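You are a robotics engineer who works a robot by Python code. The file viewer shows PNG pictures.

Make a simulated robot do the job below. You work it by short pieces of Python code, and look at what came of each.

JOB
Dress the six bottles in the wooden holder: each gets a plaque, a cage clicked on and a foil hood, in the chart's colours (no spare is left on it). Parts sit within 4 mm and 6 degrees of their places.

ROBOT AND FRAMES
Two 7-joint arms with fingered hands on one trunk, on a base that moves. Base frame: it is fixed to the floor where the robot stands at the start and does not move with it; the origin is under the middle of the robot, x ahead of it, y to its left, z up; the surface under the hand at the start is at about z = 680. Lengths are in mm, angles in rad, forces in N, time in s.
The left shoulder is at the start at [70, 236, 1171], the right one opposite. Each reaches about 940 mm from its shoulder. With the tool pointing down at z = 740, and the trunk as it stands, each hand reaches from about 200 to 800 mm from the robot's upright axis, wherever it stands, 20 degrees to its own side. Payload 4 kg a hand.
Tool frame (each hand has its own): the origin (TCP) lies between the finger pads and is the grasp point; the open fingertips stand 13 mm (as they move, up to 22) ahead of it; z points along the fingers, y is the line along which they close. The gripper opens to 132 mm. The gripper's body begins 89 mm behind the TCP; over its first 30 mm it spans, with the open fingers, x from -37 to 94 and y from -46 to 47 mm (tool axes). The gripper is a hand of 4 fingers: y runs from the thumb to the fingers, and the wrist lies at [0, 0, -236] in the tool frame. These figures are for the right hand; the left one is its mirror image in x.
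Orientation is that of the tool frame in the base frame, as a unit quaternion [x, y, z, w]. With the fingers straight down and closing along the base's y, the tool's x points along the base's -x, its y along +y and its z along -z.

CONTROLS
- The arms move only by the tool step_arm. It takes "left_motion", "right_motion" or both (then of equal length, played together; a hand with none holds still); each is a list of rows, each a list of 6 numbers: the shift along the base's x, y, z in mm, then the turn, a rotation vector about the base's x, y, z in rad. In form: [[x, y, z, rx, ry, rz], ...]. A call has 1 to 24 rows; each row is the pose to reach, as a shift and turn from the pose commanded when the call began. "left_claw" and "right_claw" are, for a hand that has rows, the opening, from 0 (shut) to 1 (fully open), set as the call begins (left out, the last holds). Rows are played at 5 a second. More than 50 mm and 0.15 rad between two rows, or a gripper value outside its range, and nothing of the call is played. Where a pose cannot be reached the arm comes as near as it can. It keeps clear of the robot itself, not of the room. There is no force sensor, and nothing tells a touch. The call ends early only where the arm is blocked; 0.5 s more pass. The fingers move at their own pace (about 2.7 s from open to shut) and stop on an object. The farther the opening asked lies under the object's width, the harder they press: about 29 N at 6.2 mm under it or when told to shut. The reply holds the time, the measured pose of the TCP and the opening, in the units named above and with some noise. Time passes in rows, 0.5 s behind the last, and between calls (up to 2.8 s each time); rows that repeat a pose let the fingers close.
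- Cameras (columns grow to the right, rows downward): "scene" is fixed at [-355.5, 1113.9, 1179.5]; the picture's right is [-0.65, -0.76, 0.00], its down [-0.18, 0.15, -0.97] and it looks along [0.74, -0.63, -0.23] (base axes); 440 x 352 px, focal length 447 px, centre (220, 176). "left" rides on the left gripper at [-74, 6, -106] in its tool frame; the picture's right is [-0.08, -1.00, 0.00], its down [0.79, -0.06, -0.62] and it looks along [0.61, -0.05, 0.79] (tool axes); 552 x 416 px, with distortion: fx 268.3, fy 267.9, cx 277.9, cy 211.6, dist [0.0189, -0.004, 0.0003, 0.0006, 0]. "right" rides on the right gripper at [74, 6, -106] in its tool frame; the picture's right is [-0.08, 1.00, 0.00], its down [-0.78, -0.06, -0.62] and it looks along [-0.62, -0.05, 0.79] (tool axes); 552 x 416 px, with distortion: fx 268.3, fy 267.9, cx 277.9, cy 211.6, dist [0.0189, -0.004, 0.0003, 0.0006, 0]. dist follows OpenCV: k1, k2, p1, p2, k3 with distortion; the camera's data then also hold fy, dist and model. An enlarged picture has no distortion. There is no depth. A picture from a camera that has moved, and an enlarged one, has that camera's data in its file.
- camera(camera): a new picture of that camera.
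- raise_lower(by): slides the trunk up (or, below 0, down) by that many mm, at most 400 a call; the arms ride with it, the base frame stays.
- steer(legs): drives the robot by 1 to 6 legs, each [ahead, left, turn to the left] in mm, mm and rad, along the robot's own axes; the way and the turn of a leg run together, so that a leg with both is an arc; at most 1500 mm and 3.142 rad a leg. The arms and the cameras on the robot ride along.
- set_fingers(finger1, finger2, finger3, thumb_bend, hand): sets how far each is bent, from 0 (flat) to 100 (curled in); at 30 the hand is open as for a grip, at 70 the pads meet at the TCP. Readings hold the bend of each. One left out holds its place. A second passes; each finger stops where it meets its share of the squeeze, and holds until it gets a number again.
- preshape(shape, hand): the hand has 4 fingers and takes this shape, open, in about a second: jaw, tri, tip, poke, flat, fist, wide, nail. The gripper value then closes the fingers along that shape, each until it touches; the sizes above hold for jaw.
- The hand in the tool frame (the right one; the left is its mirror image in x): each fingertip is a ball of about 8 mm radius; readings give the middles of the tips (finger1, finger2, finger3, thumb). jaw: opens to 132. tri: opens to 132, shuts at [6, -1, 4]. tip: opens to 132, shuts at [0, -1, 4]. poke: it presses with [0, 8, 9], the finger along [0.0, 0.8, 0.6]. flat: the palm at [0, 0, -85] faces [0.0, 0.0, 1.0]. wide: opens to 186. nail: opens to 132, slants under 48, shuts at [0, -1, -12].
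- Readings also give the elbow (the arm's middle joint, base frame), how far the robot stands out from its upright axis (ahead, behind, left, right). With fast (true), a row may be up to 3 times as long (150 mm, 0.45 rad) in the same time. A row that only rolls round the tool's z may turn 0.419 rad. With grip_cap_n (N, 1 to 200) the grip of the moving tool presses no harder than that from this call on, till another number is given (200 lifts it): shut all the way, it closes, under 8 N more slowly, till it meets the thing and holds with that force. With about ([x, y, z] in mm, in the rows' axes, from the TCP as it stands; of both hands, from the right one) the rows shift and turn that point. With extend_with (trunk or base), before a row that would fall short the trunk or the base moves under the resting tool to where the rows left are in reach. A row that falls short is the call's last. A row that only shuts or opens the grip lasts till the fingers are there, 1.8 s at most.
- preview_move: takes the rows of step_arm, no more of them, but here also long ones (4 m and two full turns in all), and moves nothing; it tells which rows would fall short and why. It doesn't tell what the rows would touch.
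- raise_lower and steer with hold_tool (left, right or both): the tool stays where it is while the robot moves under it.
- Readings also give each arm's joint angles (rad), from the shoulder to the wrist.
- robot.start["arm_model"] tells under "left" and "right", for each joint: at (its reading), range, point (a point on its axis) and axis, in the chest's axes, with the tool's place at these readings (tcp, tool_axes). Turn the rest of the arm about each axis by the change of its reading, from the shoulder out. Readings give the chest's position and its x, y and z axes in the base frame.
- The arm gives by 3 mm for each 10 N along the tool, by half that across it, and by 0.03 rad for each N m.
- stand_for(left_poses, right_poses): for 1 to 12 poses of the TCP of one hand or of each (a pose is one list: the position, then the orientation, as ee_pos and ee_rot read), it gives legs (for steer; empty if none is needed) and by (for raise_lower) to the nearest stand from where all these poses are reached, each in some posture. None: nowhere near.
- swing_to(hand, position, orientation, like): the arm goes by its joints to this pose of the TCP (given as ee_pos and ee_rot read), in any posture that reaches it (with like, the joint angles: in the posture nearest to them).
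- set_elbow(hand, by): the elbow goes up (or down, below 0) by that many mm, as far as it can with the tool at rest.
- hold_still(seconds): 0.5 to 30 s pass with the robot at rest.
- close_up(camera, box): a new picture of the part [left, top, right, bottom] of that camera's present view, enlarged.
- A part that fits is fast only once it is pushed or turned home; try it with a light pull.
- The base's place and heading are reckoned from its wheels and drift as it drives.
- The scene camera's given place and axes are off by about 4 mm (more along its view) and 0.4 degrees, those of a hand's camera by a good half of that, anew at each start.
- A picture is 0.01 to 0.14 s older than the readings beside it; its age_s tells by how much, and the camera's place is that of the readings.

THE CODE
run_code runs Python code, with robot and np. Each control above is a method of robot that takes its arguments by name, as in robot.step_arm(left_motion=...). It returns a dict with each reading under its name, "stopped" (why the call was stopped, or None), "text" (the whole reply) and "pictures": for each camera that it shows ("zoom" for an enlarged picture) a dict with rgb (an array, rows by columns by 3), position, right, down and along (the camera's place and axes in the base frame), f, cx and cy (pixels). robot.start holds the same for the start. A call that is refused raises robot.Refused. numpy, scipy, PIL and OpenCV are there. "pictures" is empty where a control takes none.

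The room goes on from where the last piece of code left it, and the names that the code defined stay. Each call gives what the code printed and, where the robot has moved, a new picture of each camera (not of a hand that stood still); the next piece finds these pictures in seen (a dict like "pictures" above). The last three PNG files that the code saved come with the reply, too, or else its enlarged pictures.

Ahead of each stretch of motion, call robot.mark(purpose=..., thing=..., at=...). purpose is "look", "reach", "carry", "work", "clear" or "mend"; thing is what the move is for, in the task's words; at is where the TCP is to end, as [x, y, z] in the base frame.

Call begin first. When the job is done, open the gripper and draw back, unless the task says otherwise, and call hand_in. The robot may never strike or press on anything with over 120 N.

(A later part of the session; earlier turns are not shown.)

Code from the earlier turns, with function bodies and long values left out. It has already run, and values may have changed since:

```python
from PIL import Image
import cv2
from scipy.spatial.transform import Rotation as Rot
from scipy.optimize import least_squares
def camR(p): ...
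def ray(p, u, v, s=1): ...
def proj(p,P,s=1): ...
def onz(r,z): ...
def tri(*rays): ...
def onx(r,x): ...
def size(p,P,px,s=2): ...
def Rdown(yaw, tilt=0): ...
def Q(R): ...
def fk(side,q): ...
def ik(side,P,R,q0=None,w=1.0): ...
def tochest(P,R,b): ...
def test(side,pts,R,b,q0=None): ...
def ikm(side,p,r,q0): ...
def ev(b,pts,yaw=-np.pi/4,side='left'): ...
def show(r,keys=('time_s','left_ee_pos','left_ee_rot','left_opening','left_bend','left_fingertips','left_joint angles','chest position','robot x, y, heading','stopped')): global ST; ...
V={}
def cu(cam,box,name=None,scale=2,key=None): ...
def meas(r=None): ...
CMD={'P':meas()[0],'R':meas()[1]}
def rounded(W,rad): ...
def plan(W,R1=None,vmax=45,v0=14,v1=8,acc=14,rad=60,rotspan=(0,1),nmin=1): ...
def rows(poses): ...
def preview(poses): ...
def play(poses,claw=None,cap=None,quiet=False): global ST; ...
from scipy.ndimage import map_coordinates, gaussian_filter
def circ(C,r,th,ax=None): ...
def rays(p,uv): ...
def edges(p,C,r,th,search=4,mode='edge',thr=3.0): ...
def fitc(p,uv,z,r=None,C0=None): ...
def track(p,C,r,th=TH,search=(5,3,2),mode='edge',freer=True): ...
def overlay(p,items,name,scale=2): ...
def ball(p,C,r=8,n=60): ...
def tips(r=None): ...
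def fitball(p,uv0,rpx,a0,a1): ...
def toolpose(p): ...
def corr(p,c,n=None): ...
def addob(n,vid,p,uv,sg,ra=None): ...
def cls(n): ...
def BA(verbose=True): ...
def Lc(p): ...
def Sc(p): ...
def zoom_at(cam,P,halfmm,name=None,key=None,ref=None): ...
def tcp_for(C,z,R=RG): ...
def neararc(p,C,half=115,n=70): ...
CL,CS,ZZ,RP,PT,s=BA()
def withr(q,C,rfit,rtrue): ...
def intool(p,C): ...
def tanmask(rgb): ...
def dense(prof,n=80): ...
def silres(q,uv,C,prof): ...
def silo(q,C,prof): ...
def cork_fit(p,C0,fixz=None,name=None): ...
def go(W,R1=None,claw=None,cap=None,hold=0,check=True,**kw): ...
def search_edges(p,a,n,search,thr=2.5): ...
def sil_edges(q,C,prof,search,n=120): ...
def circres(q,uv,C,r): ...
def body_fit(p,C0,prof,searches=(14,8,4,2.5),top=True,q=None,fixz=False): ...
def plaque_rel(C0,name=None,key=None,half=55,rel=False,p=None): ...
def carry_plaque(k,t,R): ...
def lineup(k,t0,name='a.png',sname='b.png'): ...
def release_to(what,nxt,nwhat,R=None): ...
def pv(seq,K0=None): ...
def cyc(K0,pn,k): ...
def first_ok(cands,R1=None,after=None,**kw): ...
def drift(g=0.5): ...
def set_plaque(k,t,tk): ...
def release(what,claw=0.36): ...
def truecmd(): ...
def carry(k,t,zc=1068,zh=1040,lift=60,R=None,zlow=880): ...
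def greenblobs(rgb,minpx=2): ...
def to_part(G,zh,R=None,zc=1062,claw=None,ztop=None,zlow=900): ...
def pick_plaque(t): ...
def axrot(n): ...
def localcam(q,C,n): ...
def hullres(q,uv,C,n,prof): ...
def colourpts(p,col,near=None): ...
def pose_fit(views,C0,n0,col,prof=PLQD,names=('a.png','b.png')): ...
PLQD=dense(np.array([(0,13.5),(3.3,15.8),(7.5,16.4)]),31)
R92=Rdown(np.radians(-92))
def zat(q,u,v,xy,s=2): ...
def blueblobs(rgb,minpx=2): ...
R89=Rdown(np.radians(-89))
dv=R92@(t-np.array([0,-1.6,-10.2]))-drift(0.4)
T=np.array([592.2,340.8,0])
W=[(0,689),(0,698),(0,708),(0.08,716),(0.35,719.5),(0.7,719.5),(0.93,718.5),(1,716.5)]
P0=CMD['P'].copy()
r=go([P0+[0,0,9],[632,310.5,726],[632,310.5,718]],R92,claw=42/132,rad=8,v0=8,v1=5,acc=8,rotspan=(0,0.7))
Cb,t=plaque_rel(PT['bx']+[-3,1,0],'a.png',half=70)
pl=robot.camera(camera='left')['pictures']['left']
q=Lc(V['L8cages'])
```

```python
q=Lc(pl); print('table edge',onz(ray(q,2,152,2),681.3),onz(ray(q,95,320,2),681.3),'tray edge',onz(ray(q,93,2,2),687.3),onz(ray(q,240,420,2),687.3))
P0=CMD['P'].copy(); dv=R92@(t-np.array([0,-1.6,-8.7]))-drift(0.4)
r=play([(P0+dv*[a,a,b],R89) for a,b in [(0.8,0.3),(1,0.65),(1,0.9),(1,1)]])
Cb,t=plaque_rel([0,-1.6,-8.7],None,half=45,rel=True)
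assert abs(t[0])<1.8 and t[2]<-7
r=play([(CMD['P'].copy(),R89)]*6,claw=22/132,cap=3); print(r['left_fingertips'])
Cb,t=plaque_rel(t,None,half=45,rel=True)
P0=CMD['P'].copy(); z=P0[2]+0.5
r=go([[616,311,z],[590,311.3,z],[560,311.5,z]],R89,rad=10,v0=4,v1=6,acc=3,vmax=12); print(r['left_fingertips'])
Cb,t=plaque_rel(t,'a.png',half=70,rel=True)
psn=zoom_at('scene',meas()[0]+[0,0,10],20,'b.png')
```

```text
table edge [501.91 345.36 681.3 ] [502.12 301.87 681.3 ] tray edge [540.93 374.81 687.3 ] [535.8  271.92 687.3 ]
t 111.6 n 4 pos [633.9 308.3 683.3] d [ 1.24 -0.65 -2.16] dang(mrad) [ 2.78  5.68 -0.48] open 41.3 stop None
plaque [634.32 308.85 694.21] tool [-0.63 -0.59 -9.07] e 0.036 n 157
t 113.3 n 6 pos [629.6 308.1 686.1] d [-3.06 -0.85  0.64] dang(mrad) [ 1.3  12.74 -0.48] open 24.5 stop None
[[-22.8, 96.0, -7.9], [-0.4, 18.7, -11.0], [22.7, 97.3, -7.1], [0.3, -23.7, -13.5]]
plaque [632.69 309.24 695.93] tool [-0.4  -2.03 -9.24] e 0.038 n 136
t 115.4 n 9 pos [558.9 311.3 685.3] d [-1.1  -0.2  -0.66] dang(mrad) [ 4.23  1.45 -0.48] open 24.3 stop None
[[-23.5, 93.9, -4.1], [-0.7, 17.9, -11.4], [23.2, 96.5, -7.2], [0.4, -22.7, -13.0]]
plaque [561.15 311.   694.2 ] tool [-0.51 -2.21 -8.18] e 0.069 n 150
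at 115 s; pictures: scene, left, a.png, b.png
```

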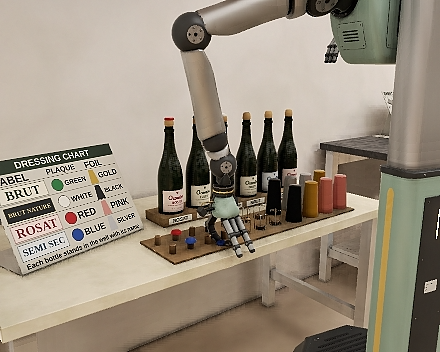

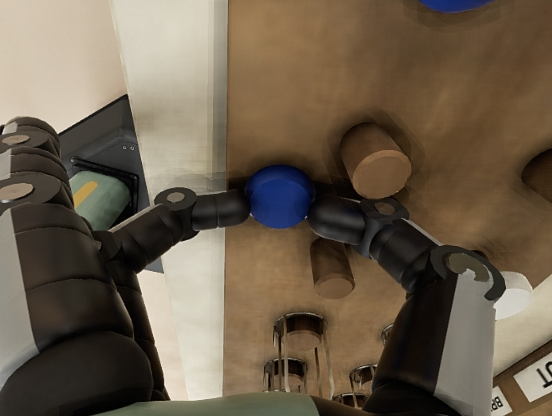

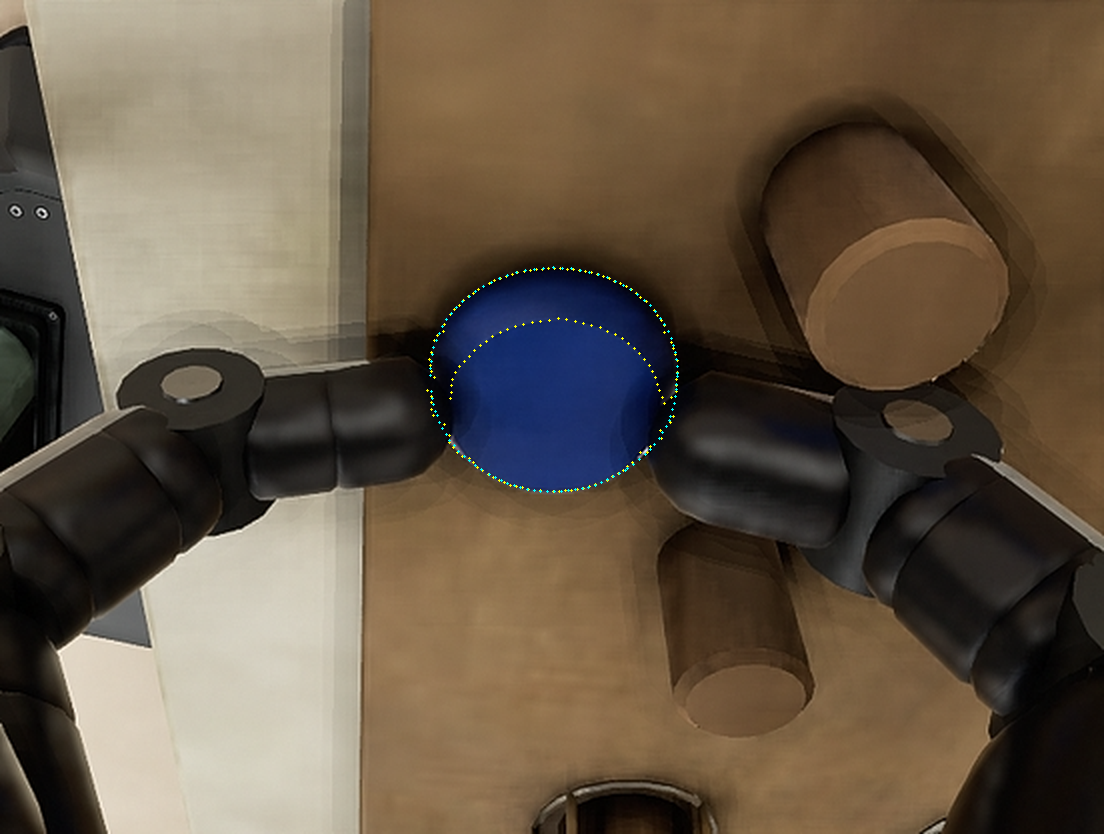

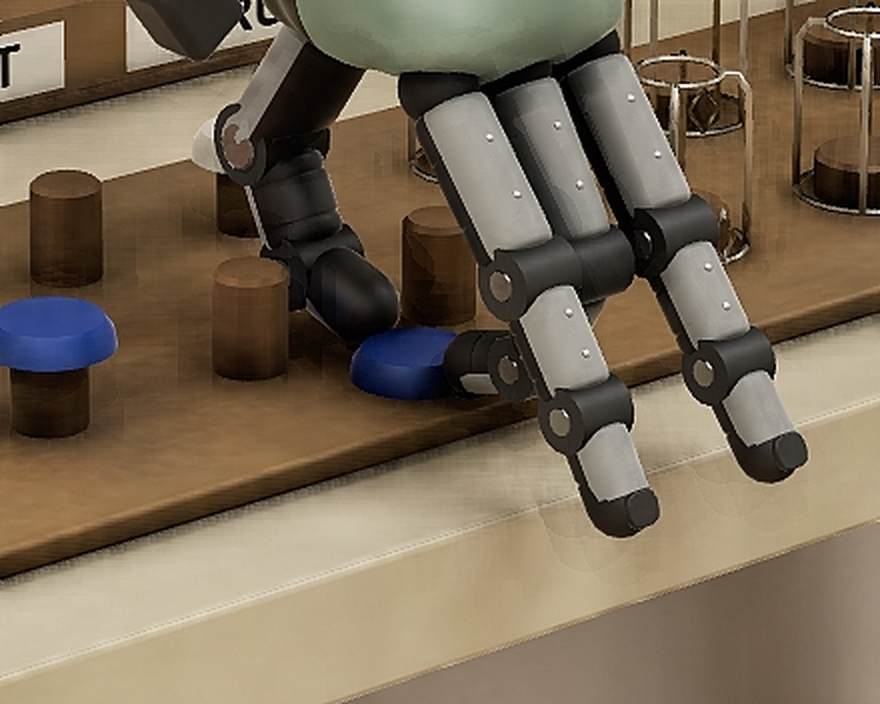

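```python
P0=CMD['P'].copy()
r=play([(P0+[-x,0.03*x,0.3],R89) for x in (0.3,3,8,14,20,25.5,30,32.5)],claw=31/132); print(r['left_fingertips'])
pl=zoom_at('left',meas()[0]+[0,0,5],70,'a.png')
psn=zoom_at('scene',meas()[0]+[0,0,10],20,'b.png')
```

```text
t 118.3 n 8 pos [527.9 312.9 686.4] d [0.4  0.42 0.14] dang(mrad) [4.21 4.28 2.35] open 30.7 stop None
[[-22.9, 103.3, -12.1], [-1.1, 22.3, -11.1], [22.4, 99.7, -10.4], [0.1, -25.4, -11.9]]
at 118 s; pictures: scene, left, a.png, b.png
```

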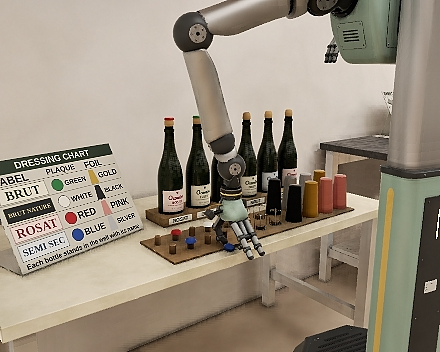

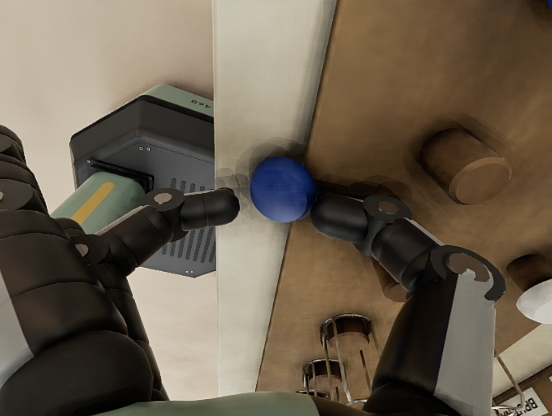

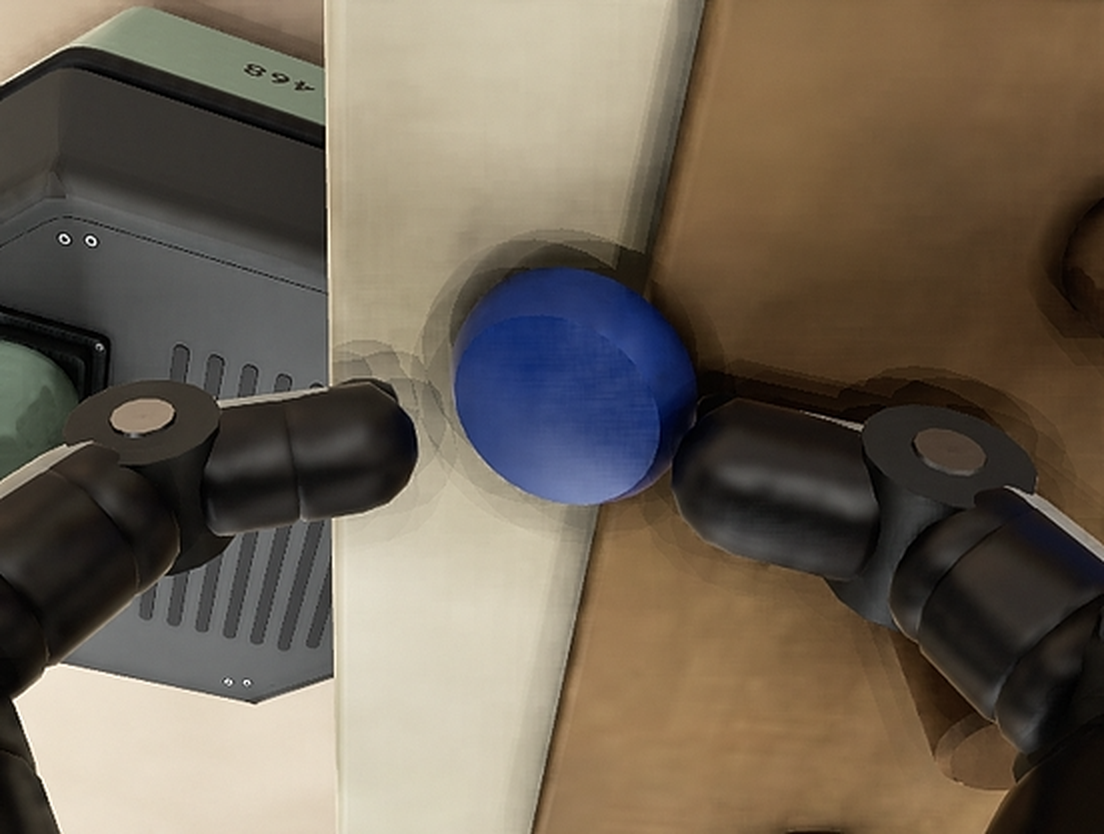

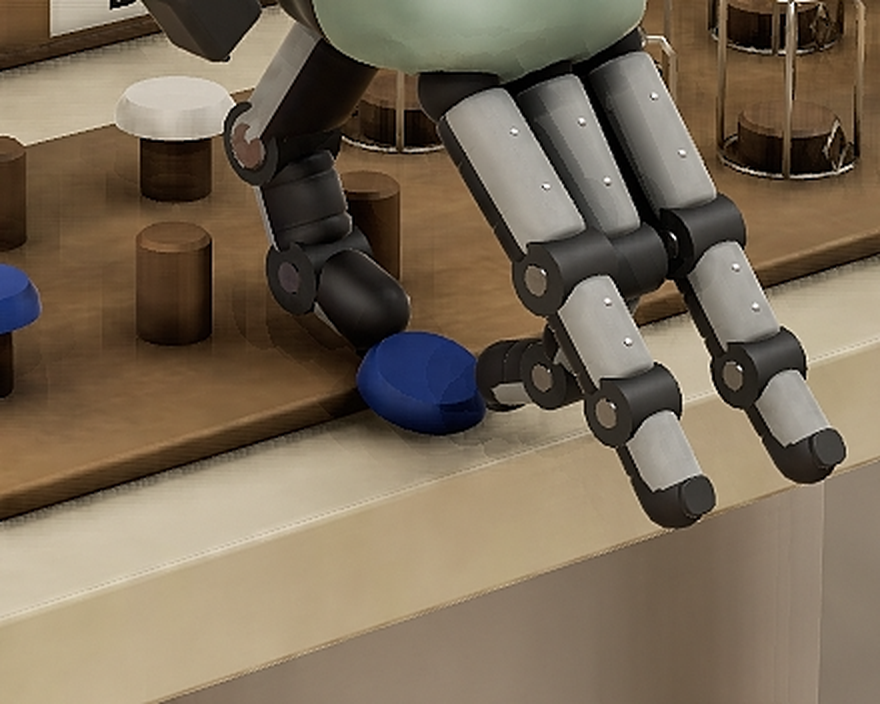

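```python
def pose_edges(views,C0,n0,prof=PLQD,searches=(12,7,4,2.5),names=(None,None),topflags=None):
    C=np.array(C0,float); n=np.array(n0,float)/np.linalg.norm(n0)
    for sr in searches:
        U=[];Vv=[]
        for i,q in enumerate(views):
            q['_f']=q.get('_f',gaussian_filter(q['rgb'].astype(float),(0.7,0.7,0)))
            w=localcam(q,C,n); U.append(sil_edges(w,np.zeros(3),prof,sr))
            face=w['position'][2]>0
            zc,rc=(0,prof[0,1]) if face else (-prof[-1,0],prof[-1,1])
            Vv.append((edges(w,np.array([0,0,zc]),rc,neararc(w,np.zeros(3),85,40),min(sr,6)),zc,rc))
        A0=axrot(n); nn=lambda x:A0@np.array([x[3]/20,x[4]/20,1])/np.linalg.norm([x[3]/20,x[4]/20,1])
        def f(x):
            o=[]
            for q,u,(v,zc,rc) in zip(views,U,Vv):
                w=localcam(q,x[:3],nn(x)); o+=[silres(w,u,np.zeros(3),prof)*abs(w['position'][2])/np.linalg.norm(w['position']),circres(w,v,np.array([0,0,zc]),rc)*abs(w['position'][2])/np.linalg.norm(w['position'])]
            return np.concatenate(o)
        s=least_squares(f,np.r_[C,0,0],loss='cauchy',f_scale=sr/25); C,n=s.x[:3],nn(s.x)
    for q,u,v,nm in zip(views,U,Vv,names):
        if nm: overlay(q,[(np.r_[u,v[0]],(255,255,0)),(silo(localcam(q,C,n),np.zeros(3),prof),(0,255,255))],nm)
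    return C,n,float(np.median(abs(s.fun)))
q=Lc(pl); P,R=toolpose(pl)
C0=onz(ray(q,557,410,2),692)
C,n,e=pose_edges([q],C0,[-0.33,0,0.94],names=('a.png',)); print(C,n,np.degrees(np.arccos(n[2])),e)
rim=C-7.5*n; print('rim centre',rim,'lowest',rim[2]-16.4*np.sqrt(1-n[2]**2))
for zt in (686.5,687.5):
    e1,e2=onz(ray(q,707,2,2),zt),onz(ray(q,540,830,2),zt); print(e1,e2,'overhang',np.interp(rim[1],[e2[1],e1[1]],[e2[0],e1[0]])-rim[0])
print('table edge',onz(ray(q,328,100,2),680),onz(ray(q,338,800,2),680))
qq=Sc(psn); overlay(qq,[(silo(localcam(qq,C,n),np.zeros(3),PLQD),(0,255,255))],'b.png')
```

```text
[528.13 313.98 692.98] [-0.34  0.01  0.94] 20.0343900028031 0.03961743679765556
rim centre [530.7  313.9  685.93] lowest 680.3156455867415
[539.1  361.21 686.5 ] [534.97 211.09 686.5 ] overhang 7.101455106199978
[538.94 361.41 687.5 ] [534.85 212.72 687.5 ] overhang 6.9344827051437505
table edge [499.44 345.74 680.  ] [494.55 207.22 680.  ]
at 118 s; pictures: a.png, b.png
```

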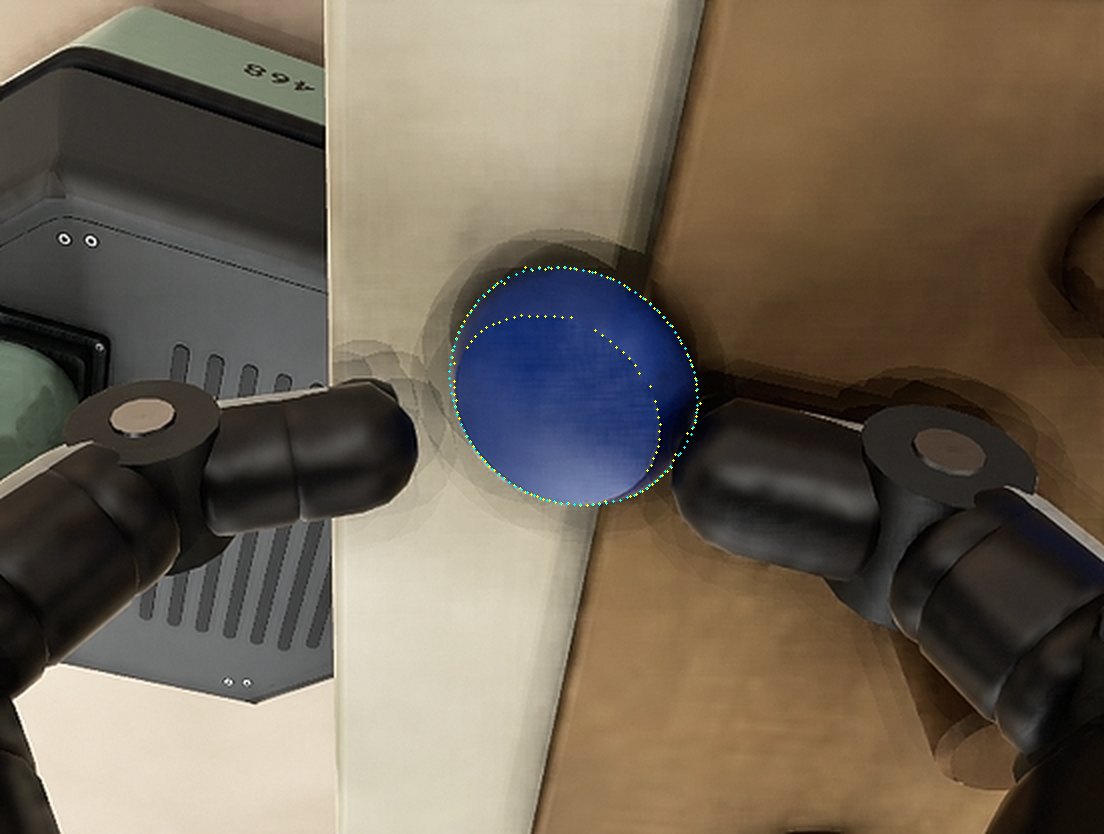

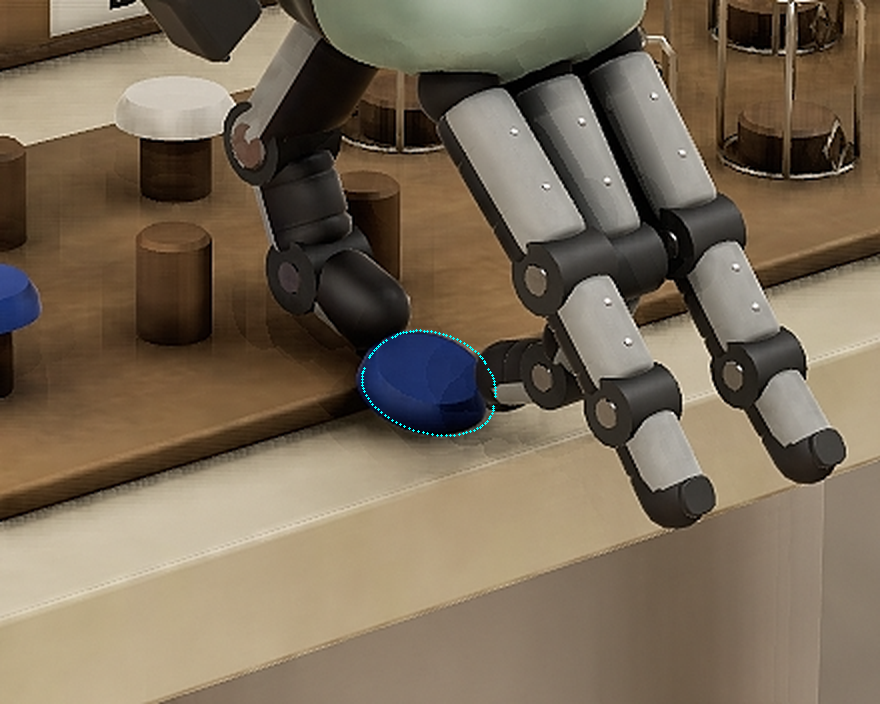

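```python
Cl,nl=C.copy(),n.copy()
def frame(n,xaz):
    z=-np.array(n)/np.linalg.norm(n); x=np.array([np.cos(xaz),np.sin(xaz),0]); y=np.cross(z,x); y/=np.linalg.norm(y); x=np.cross(y,z)
    return np.stack([x,y,z],1)
RL=frame(nl,np.radians(-1.7))@Rot.from_rotvec([-np.radians(2.5),0,0]).as_matrix()
print('finger side z',(RL@[0,24,0])[2])
if (RL@[0,24,0])[2]<0: RL=frame(nl,np.radians(-1.7))@Rot.from_rotvec([np.radians(2.5),0,0]).as_matrix()
print('finger side z',(RL@[0,24,0])[2])
robot.mark(purpose='mend',thing='blue plaque leaning on the tray edge: pinch its skirt',at=(Cl+1.6*nl).tolist())
P0=CMD['P'].copy()
r=play([(P0+[1.5,0,0],R89),(P0+[3,0,0.5],R89),(P0+[3,0,4],R89),(P0+[2,0,18],R89),(P0+[0,0,36],R89),(P0+[-4,0,50],R89)],claw=46/132)
r=robot.preshape(shape='tip',hand='left'); show(r,('left_opening','left_fingertips'))
r=go([Cl+nl*45,Cl+nl*24],RL,claw=46/132,cap=8,rad=10,v1=4,rotspan=(0,0.85)); print(r['left_fingertips'],r['left_joint angles'])
pl=zoom_at('left',Cl,60); P,R=toolpose(pl)
C,n,e=pose_edges([Lc(pl)],Cl,nl,names=('a.png',)); print(C,n,e,'tool',R.T@(C-P),R.T@n)
psn=zoom_at('scene',Cl+[0,0,15],20,'b.png')
```

```text
finger side z 1.0061343377024345
finger side z 1.0061343377024345
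t 120.1 n 6 pos [526.  311.7 735.1] d [ 2.5  -0.78 -1.16] dang(mrad) [ 4.21  4.28 -0.48] open 43.5 stop None
left_opening 131.2
left_fingertips [[-22.9, 103.3, -12.1], [0.4, 74.7, 4.9], [22.8, 102.0, -11.7], [-0.6, -74.4, 4.5]]
t 123.9 n 13 pos [519.4 314.5 714.5] d [-0.51  0.25 -1.03] dang(mrad) [-0.26  3.23 -3.53] open 45.7 stop None
[[-22.6, 101.2, -11.1], [-0.2, 30.1, 5.5], [22.4, 101.5, -11.1], [-0.4, -32.6, 3.6]] [0.269, 1.288, -2.089, 1.754, 0.648, -0.461, 0.059]
[528.69 314.73 691.3 ] [-0.34  0.02  0.94] 0.040698252019401956 tool [ 0.96 -2.42 25.47] [ 0.    0.04 -1.  ]
at 124 s; pictures: scene, left, a.png, b.png
```

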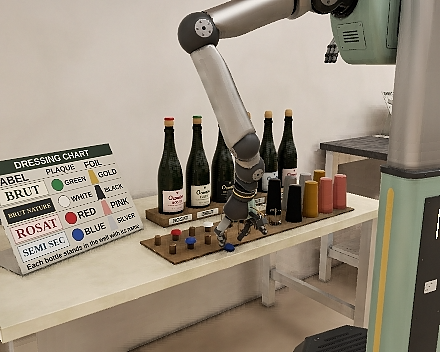

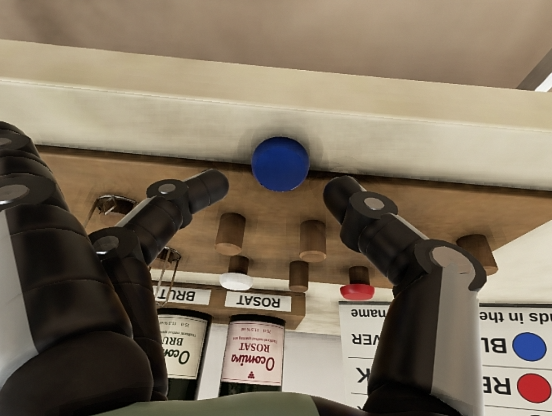

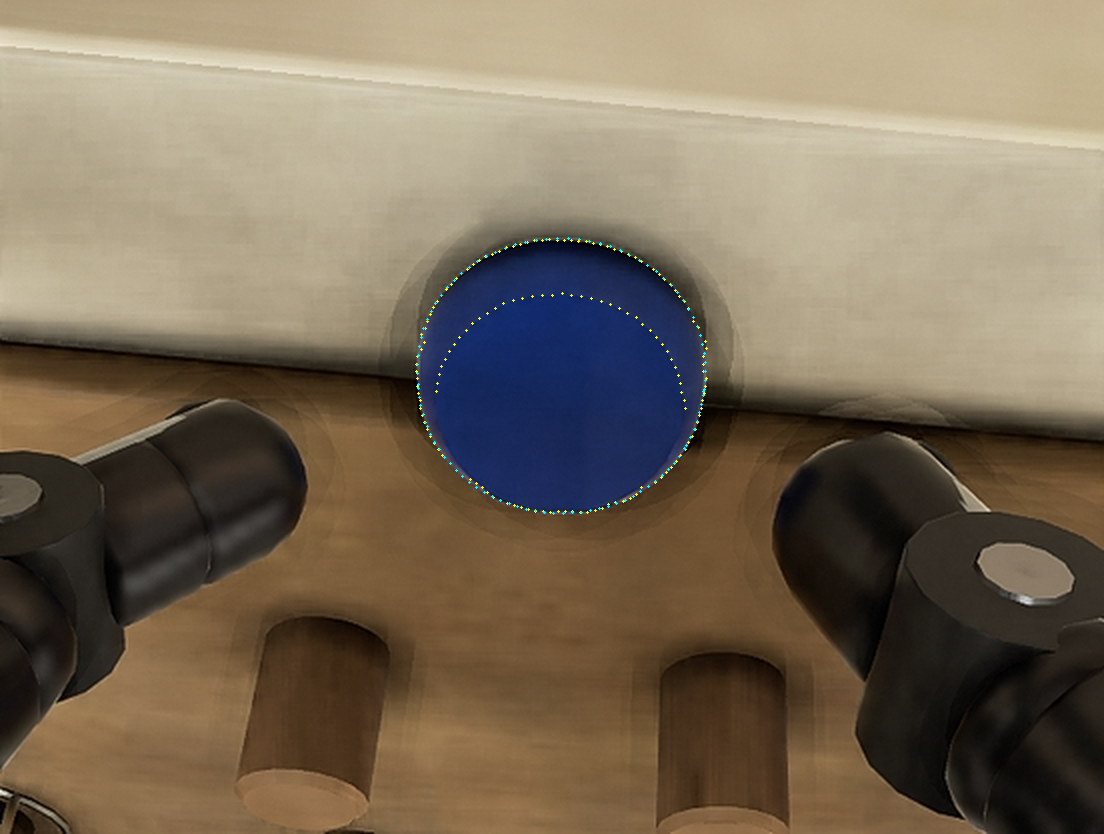

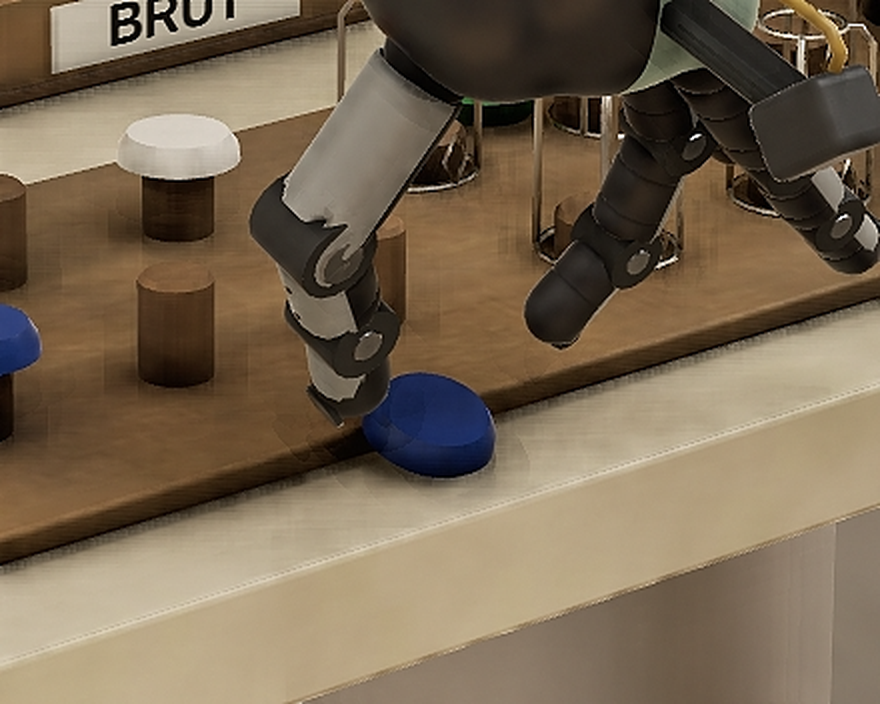

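```python
def plq_tool(t0,n0=(0,0,-1),name='a.png',half=50):
    base=robot.camera(camera='left')['pictures']['left']; P,R=toolpose(base)
    pl=zoom_at('left',P+R@np.array(t0,float),half,ref=base)
    C,n,e=pose_edges([Lc(pl)],P+R@np.array(t0,float),R@np.array(n0,float),names=(name,))
    t,nt=R.T@(C-P),R.T@n; print('plaque tool',t,'normal',np.round(nt,3).tolist(),'e %.3f'%e,'base',C); return t,nt,C,n
t=R.T@(C-P); P0=CMD['P'].copy(); dv=RL@(t-np.array([0.6,-0.8,1.5]))-drift(0.4)
r=play([(P0+dv*a,RL) for a in (0.3,0.62,0.87,1)]); print(r['left_fingertips'])
t,nt,C,n=plq_tool([0.6,-0.8,1.5])
psn=zoom_at('scene',Cl+[0,0,15],20,'b.png')
```

```text
t 125.0 n 4 pos [525.7 314.3 696. ] d [-2.58 -0.22  3.53] dang(mrad) [ 9.58  3.05 -1.79] open 45.7 stop None
[[-22.6, 101.2, -11.1], [-0.2, 30.1, 5.5], [22.4, 101.5, -11.1], [0.2, -31.9, 2.8]]
plaque tool [ 1.49 -0.39  5.39] normal [-0.001, 0.035, -0.999] e 0.035 base [529.62 314.25 691.64]
at 125 s; pictures: scene, left, a.png, b.png
```

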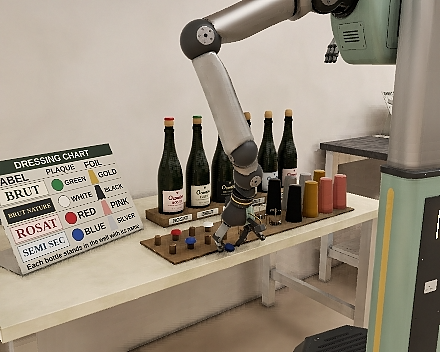

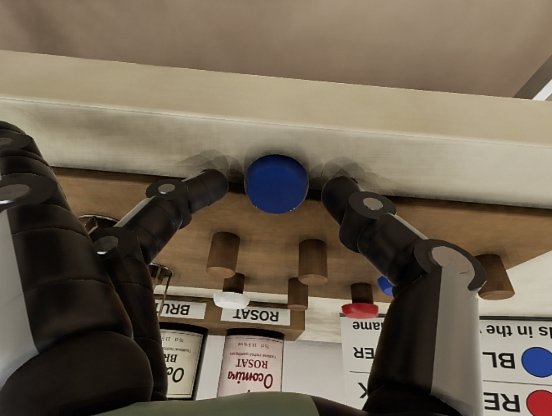

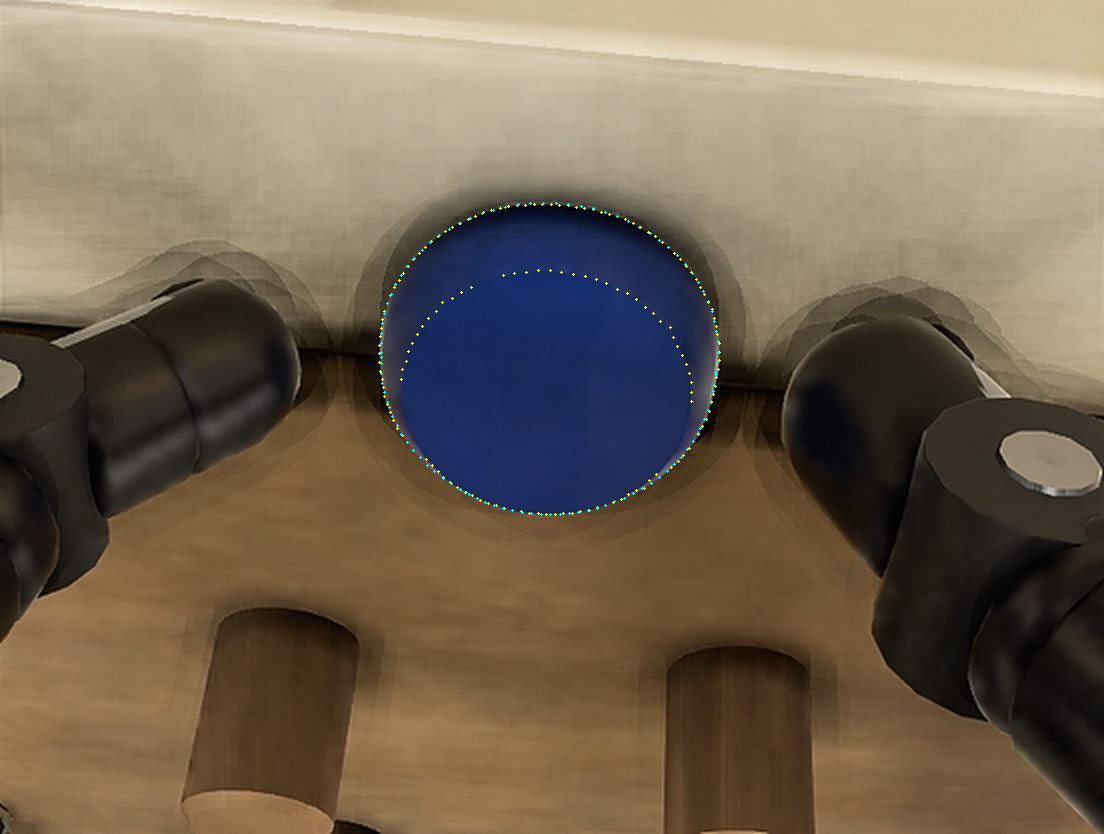

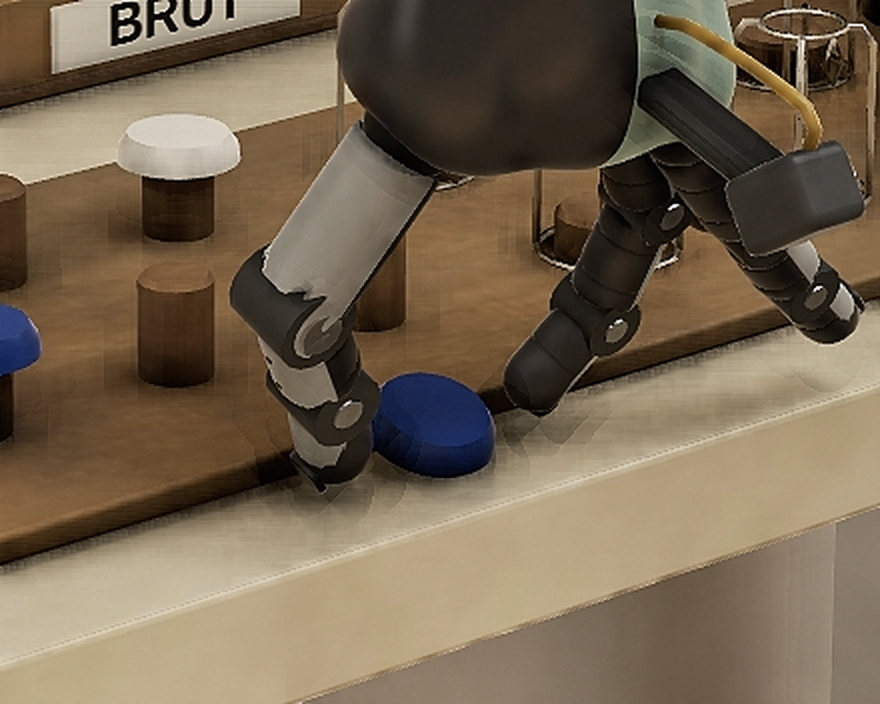

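```python
qq=Sc(psn); Pm,Rm=toolpose(robot.camera(camera='left')['pictures']['left'])
T=Pm+np.array(ST['left_fingertips'])@Rm.T; print(T)
im=np.array(Image.fromarray(psn['rgb']).crop((120,160,300,270)).resize((1080,660),Image.LANCZOS))
im=np.clip((im/255.)**0.6*255,0,255).astype(np.uint8)
for c,rr in ((T[3],9.3),(T[1],8)):
    for u,v in (ball(qq,c,rr,30)-[120,160])*6: cv2.circle(im,(int(u),int(v)),1,(255,255,0),-1)
    for z in (679,):
        u,v=(proj(qq,np.r_[c[:2],z])[0]-[120,160])*6; cv2.circle(im,(int(u),int(v)),4,(255,0,0),-1)
Image.fromarray(im).save('a.png')
```

```text
[[496.7  214.37 702.29]
 [526.66 283.86 691.96]
 [538.98 212.61 717.59]
 [528.99 345.87 692.6 ]]
at 125 s; pictures: a.png
```

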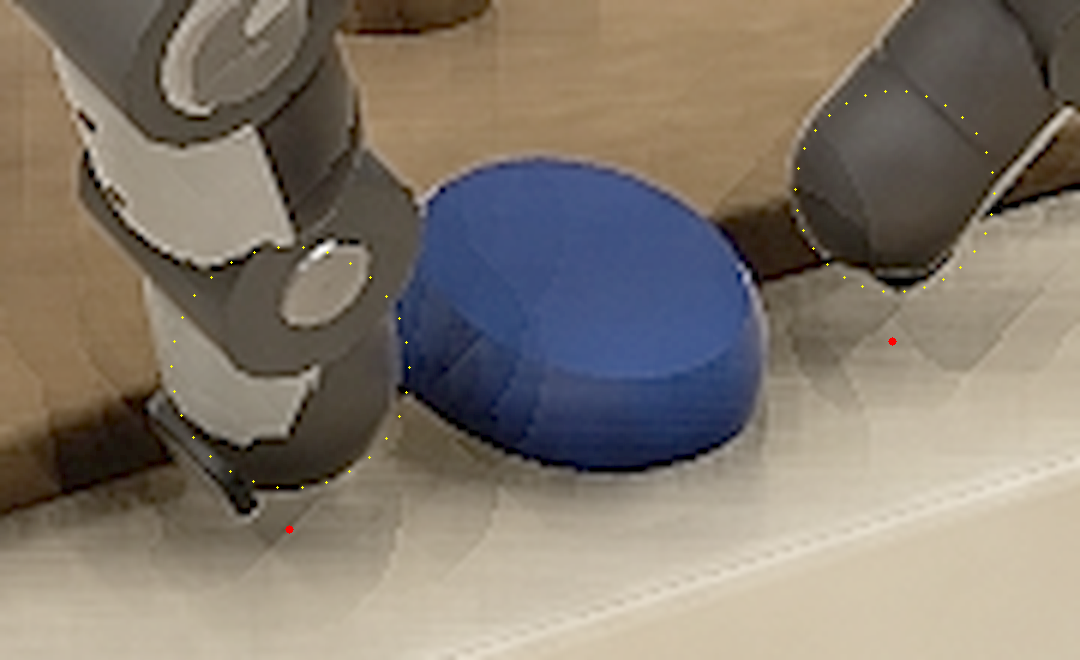

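```python
RL2=Rot.from_rotvec(nl*np.radians(3)).as_matrix()@RL
P0=CMD['P'].copy()
r=play([(P0+RL@np.array([-1.8,0,-2.0]),RL2),(P0+RL@np.array([-1.6,0,0]),RL2)]); print(r['left_fingertips'])
t,nt,C,n=plq_tool([2,-0.8,2.5])
psn=zoom_at('scene',Cl+[0,0,15],20,'b.png')
```

```text
t 125.9 n 2 pos [528.1 314.3 697.6] d [ 1.32 -0.27  5.68] dang(mrad) [16.09 -5.95  2.08] open 45.6 stop None
[[-22.6, 101.2, -11.1], [-0.2, 30.1, 5.5], [22.4, 101.5, -11.1], [0.2, -31.9, 2.8]]
plaque tool [ 0.17 -0.52  5.27] normal [0.006, 0.025, -1.0] e 0.030 base [529.89 314.86 691.78]
at 126 s; pictures: scene, left, a.png, b.png
```

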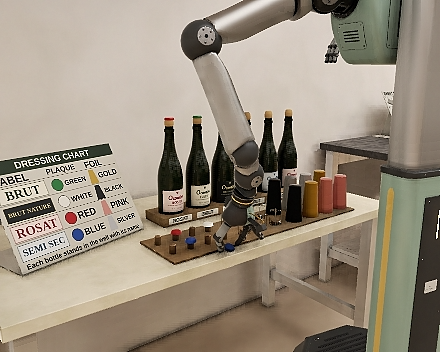

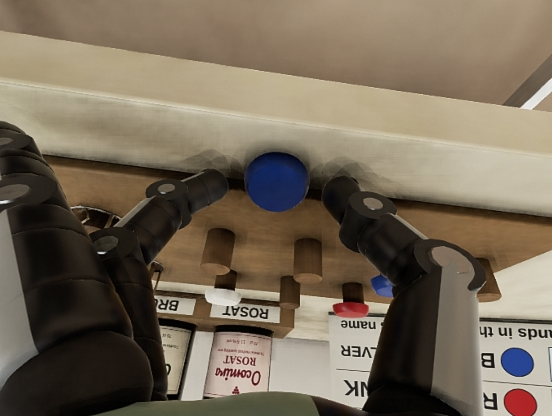

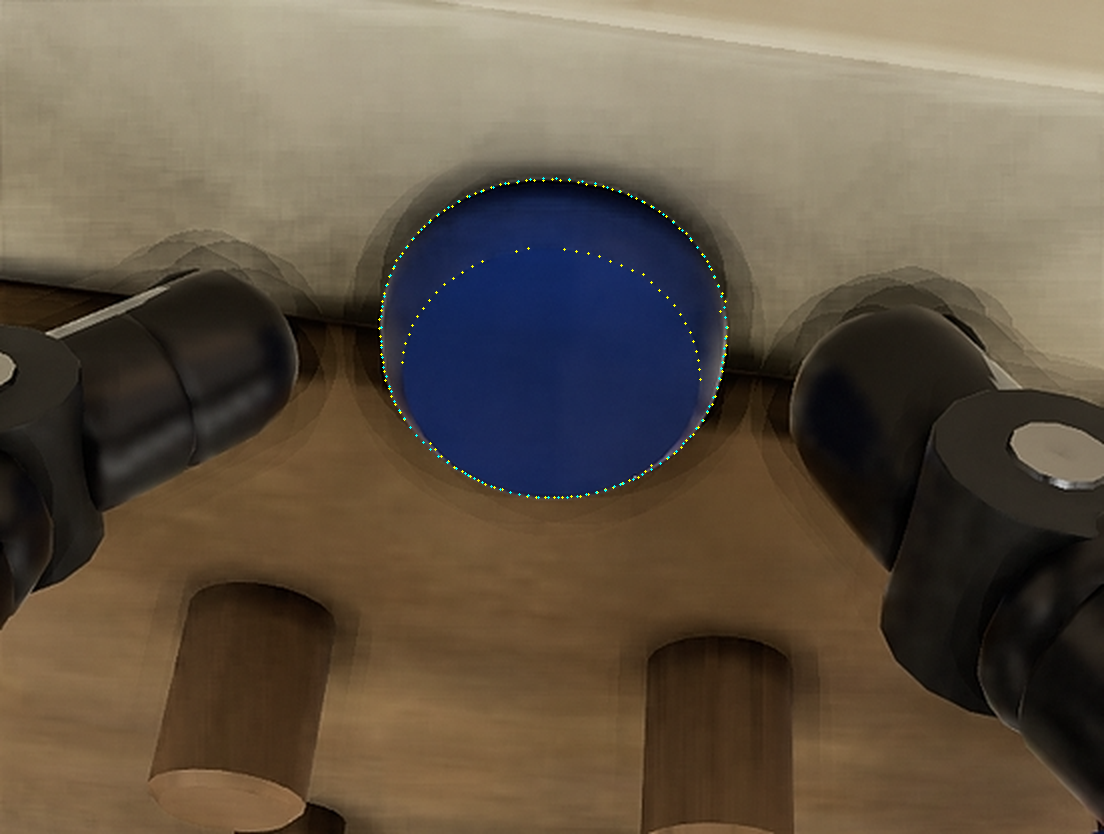

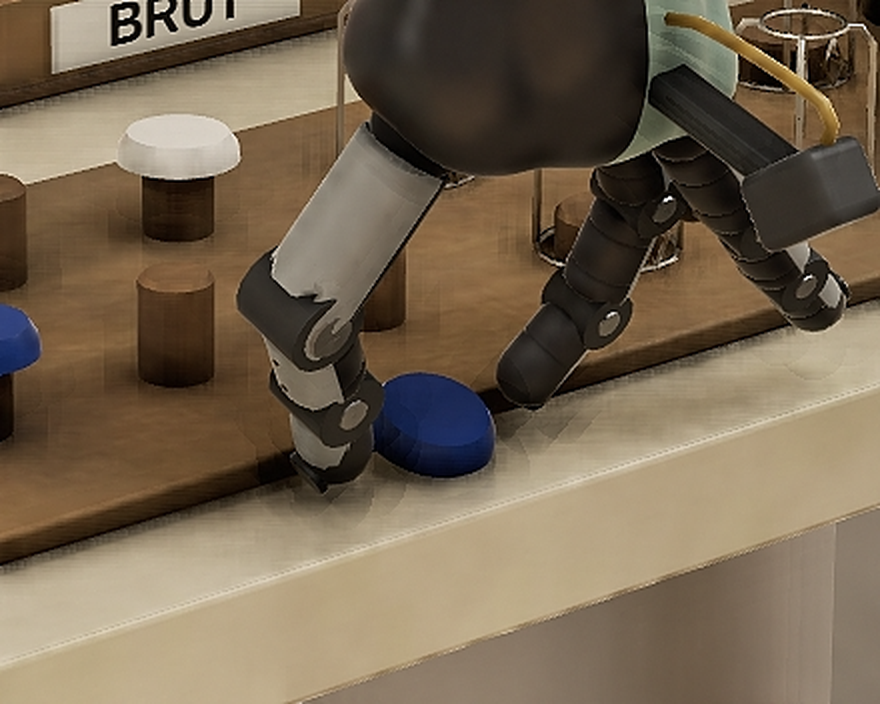

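```python
qq=Sc(psn); Pm,Rm=toolpose(robot.camera(camera='left')['pictures']['left'])
T=Pm+np.array(ST['left_fingertips'])@Rm.T; print(T[3],T[1])
def onplane(r,P0,n): o,d=r; return o+d*((P0-o)@n)/(d@n)
for xo in (-4,-2,0):
    X=onplane(ray(qq,323,493,2),T[3]+xo*Rm[:,0],Rm[:,0]); print('nail low',xo,X,Rm.T@(X-T[3]))
for xo in (4,6,7):
    X=onplane(ray(qq,290,455,2),T[3]+xo*Rm[:,0],Rm[:,0]); print('nail side',xo,X,Rm.T@(X-T[3]))
print('plaque low point in scene frame',zat(qq,452,477,[518,308]))
print('tray edge bottom',[onz(ray(qq,u,v,2),679) for u,v in [(0,563),(290,478),(560,398)]])
print('tray edge top',[onz(ray(qq,u,v,2),687) for u,v in [(0,538),(270,456),(520,385)]])
```

```text
[528.92 346.3  692.69] [529.76 284.25 692.8 ]
nail low -4 [528.89 350.09 680.99] [-4.  -4.3 10.8]
nail low -2 [531.64 347.75 679.45] [-2.   -2.02 13.29]
nail low 0 [534.39 345.41 677.91] [-0.    0.26 15.78]
nail side 4 [533.76 356.13 690.58] [ 4.   -9.89  3.26]
nail side 6 [536.49 353.84 689.09] [ 6.   -7.65  5.69]
nail side 7 [537.85 352.69 688.34] [ 7.   -6.54  6.91]
plaque low point in scene frame [523.6  314.25 677.  ]
tray edge bottom [array([549.13, 429.53, 679.  ]), array([544.29, 347.27, 679.  ]), array([539.83, 264.2 , 679.  ])]
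tray edge top [array([545.62, 432.06, 687.  ]), array([542.88, 354.62, 687.  ]), array([537.8 , 279.51, 687.  ])]
at 126 s; pictures: none, as the robot has not moved
```

```python
Cl=np.array([529.5,314.4,692.0])
def pitched(az,pitch,roll):
    # pitch>0: the +x side of the tool is raised; roll>0: the finger side is raised
    return Rdown(az)@Rot.from_rotvec([0,pitch,0]).as_matrix()@Rot.from_rotvec([-roll,0,0]).as_matrix()
RN=pitched(np.radians(-1.0),np.radians(8),np.radians(1.0)); print((RN@[23,0,0])[2],(RN@[0,103,0])[2])
assert (RN@[23,0,0])[2]>0 and (RN@[0,103,0])[2]>0
P0=CMD['P'].copy()
r=go([P0+nl*12,[523,314.4,722]],RN,rad=6,v0=8,v1=6,acc=6,rotspan=(0.3,1))
r=robot.preshape(shape='nail',hand='left'); show(r,('left_opening',))
pin=Cl-nl*1.5+np.array([-1.2,0,0])   # where the balls' middle is to go
r=play([(pin-RN@np.array([0,-1.8,-11.7])-RN[:,2]*22,RN)]*9,claw=43/132,cap=8); print(r['left_fingertips'],r['left_opening'])
P,R=meas(); t,nt,C,n=plq_tool(R.T@(Cl-P),R.T@nl)
psn=zoom_at('scene',Cl+[0,0,15],20,'b.png')
```

```text
3.200981322081505 1.7801037642067943
t 127.8 n 4 pos [523.3 315.5 721.5] d [ 0.3  1.1 -0.5] dang(mrad) [-1.17 -2.73 -3.45] open 47.6 stop None
left_opening 130.8
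t 131.0 n 9 pos [527.6 313.1 701.8] d [0.25 0.31 0.98] dang(mrad) [ 0.69 -2.73 -1.31] open 46.4 stop None
[[-23.1, 100.0, -8.9], [-0.1, 29.0, -11.1], [23.0, 99.7, -10.3], [0.7, -34.3, -11.0]] 46.4
plaque tool [ 0.14 -1.86  9.59] normal [-0.205, 0.009, -0.979] e 0.029 base [529.66 313.61 691.85]
at 131 s; pictures: scene, left, a.png, b.png
```

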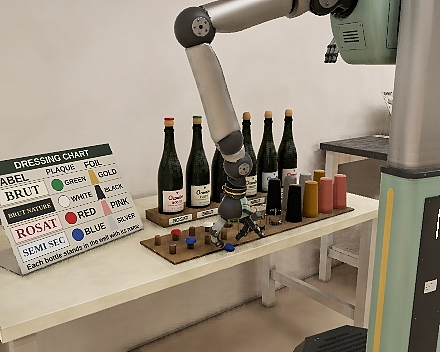

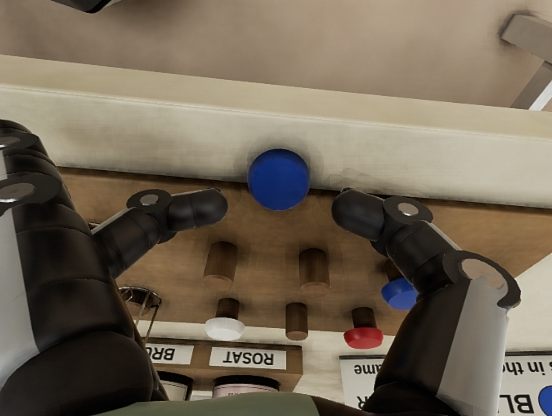

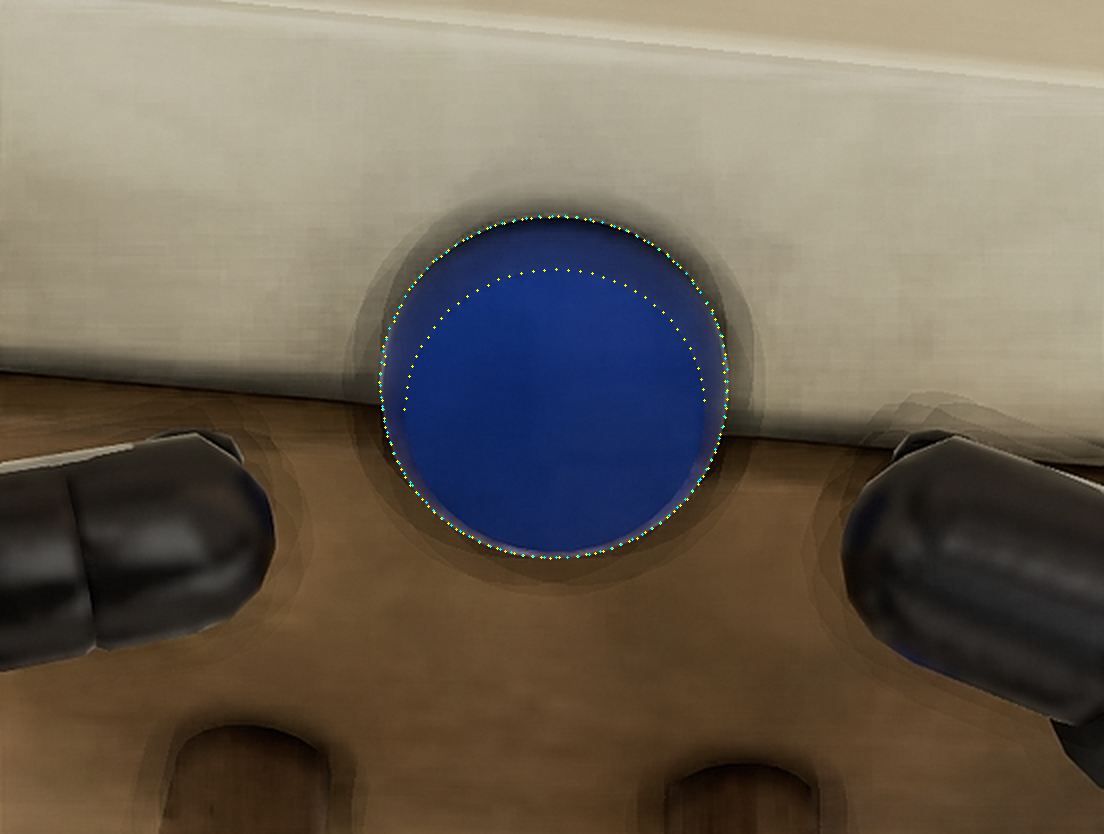

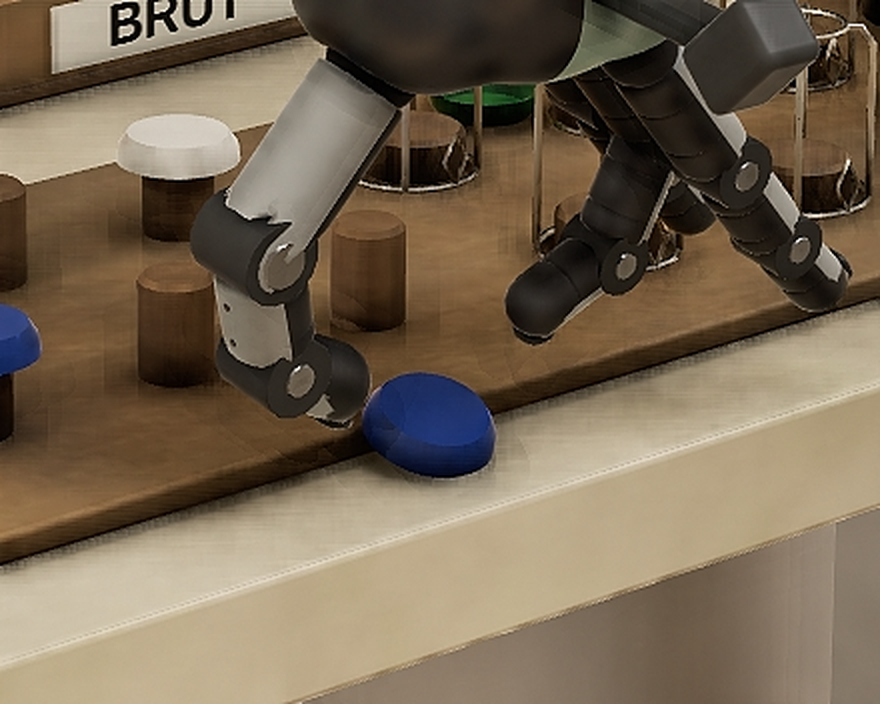

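```python
def ballheights(t,nt):
    F=np.array(ST['left_fingertips']); 
    for nm,b in (('finger',F[1]),('thumb',F[3])):
        d=b-t; h=d@nt; print(nm,'above rim %.1f'%(h+7.5),'lateral',np.round(d-h*nt,1))
P0=CMD['P'].copy(); dv=RN@((t-1.5*nt)-np.array([1.5,-1.8,-11.7]))-drift(0.4)
r=play([(P0+dv*[a,a,b],RN) for a,b in [(0.6,0.3),(0.85,0.62),(0.97,0.87),(1,1)]]); print(r['left_fingertips'])
t,nt,C,n=plq_tool([1.2,-1.8,-13],nt); ballheights(t,nt)
psn=zoom_at('scene',Cl+[0,0,15],20,'b.png')
```

```text
t 132.3 n 4 pos [528.8 312.7 678.3] d [-0.77  0.27 -0.03] dang(mrad) [-5.3  -2.67 -1.73] open 42.2 stop None
[[-23.7, 99.4, -10.4], [-0.1, 29.0, -11.1], [23.3, 100.7, -11.5], [0.1, -31.3, -12.8]]
plaque tool [  2.07  -1.97 -12.77] normal [-0.201, 0.014, -0.979] e 0.035 base [528.54 314.7  691.36]
finger above rim 6.7 lateral [-2.3 31.   0.9]
thumb above rim 7.5 lateral [ -2.  -29.3  -0. ]
at 132 s; pictures: scene, left, a.png, b.png
```

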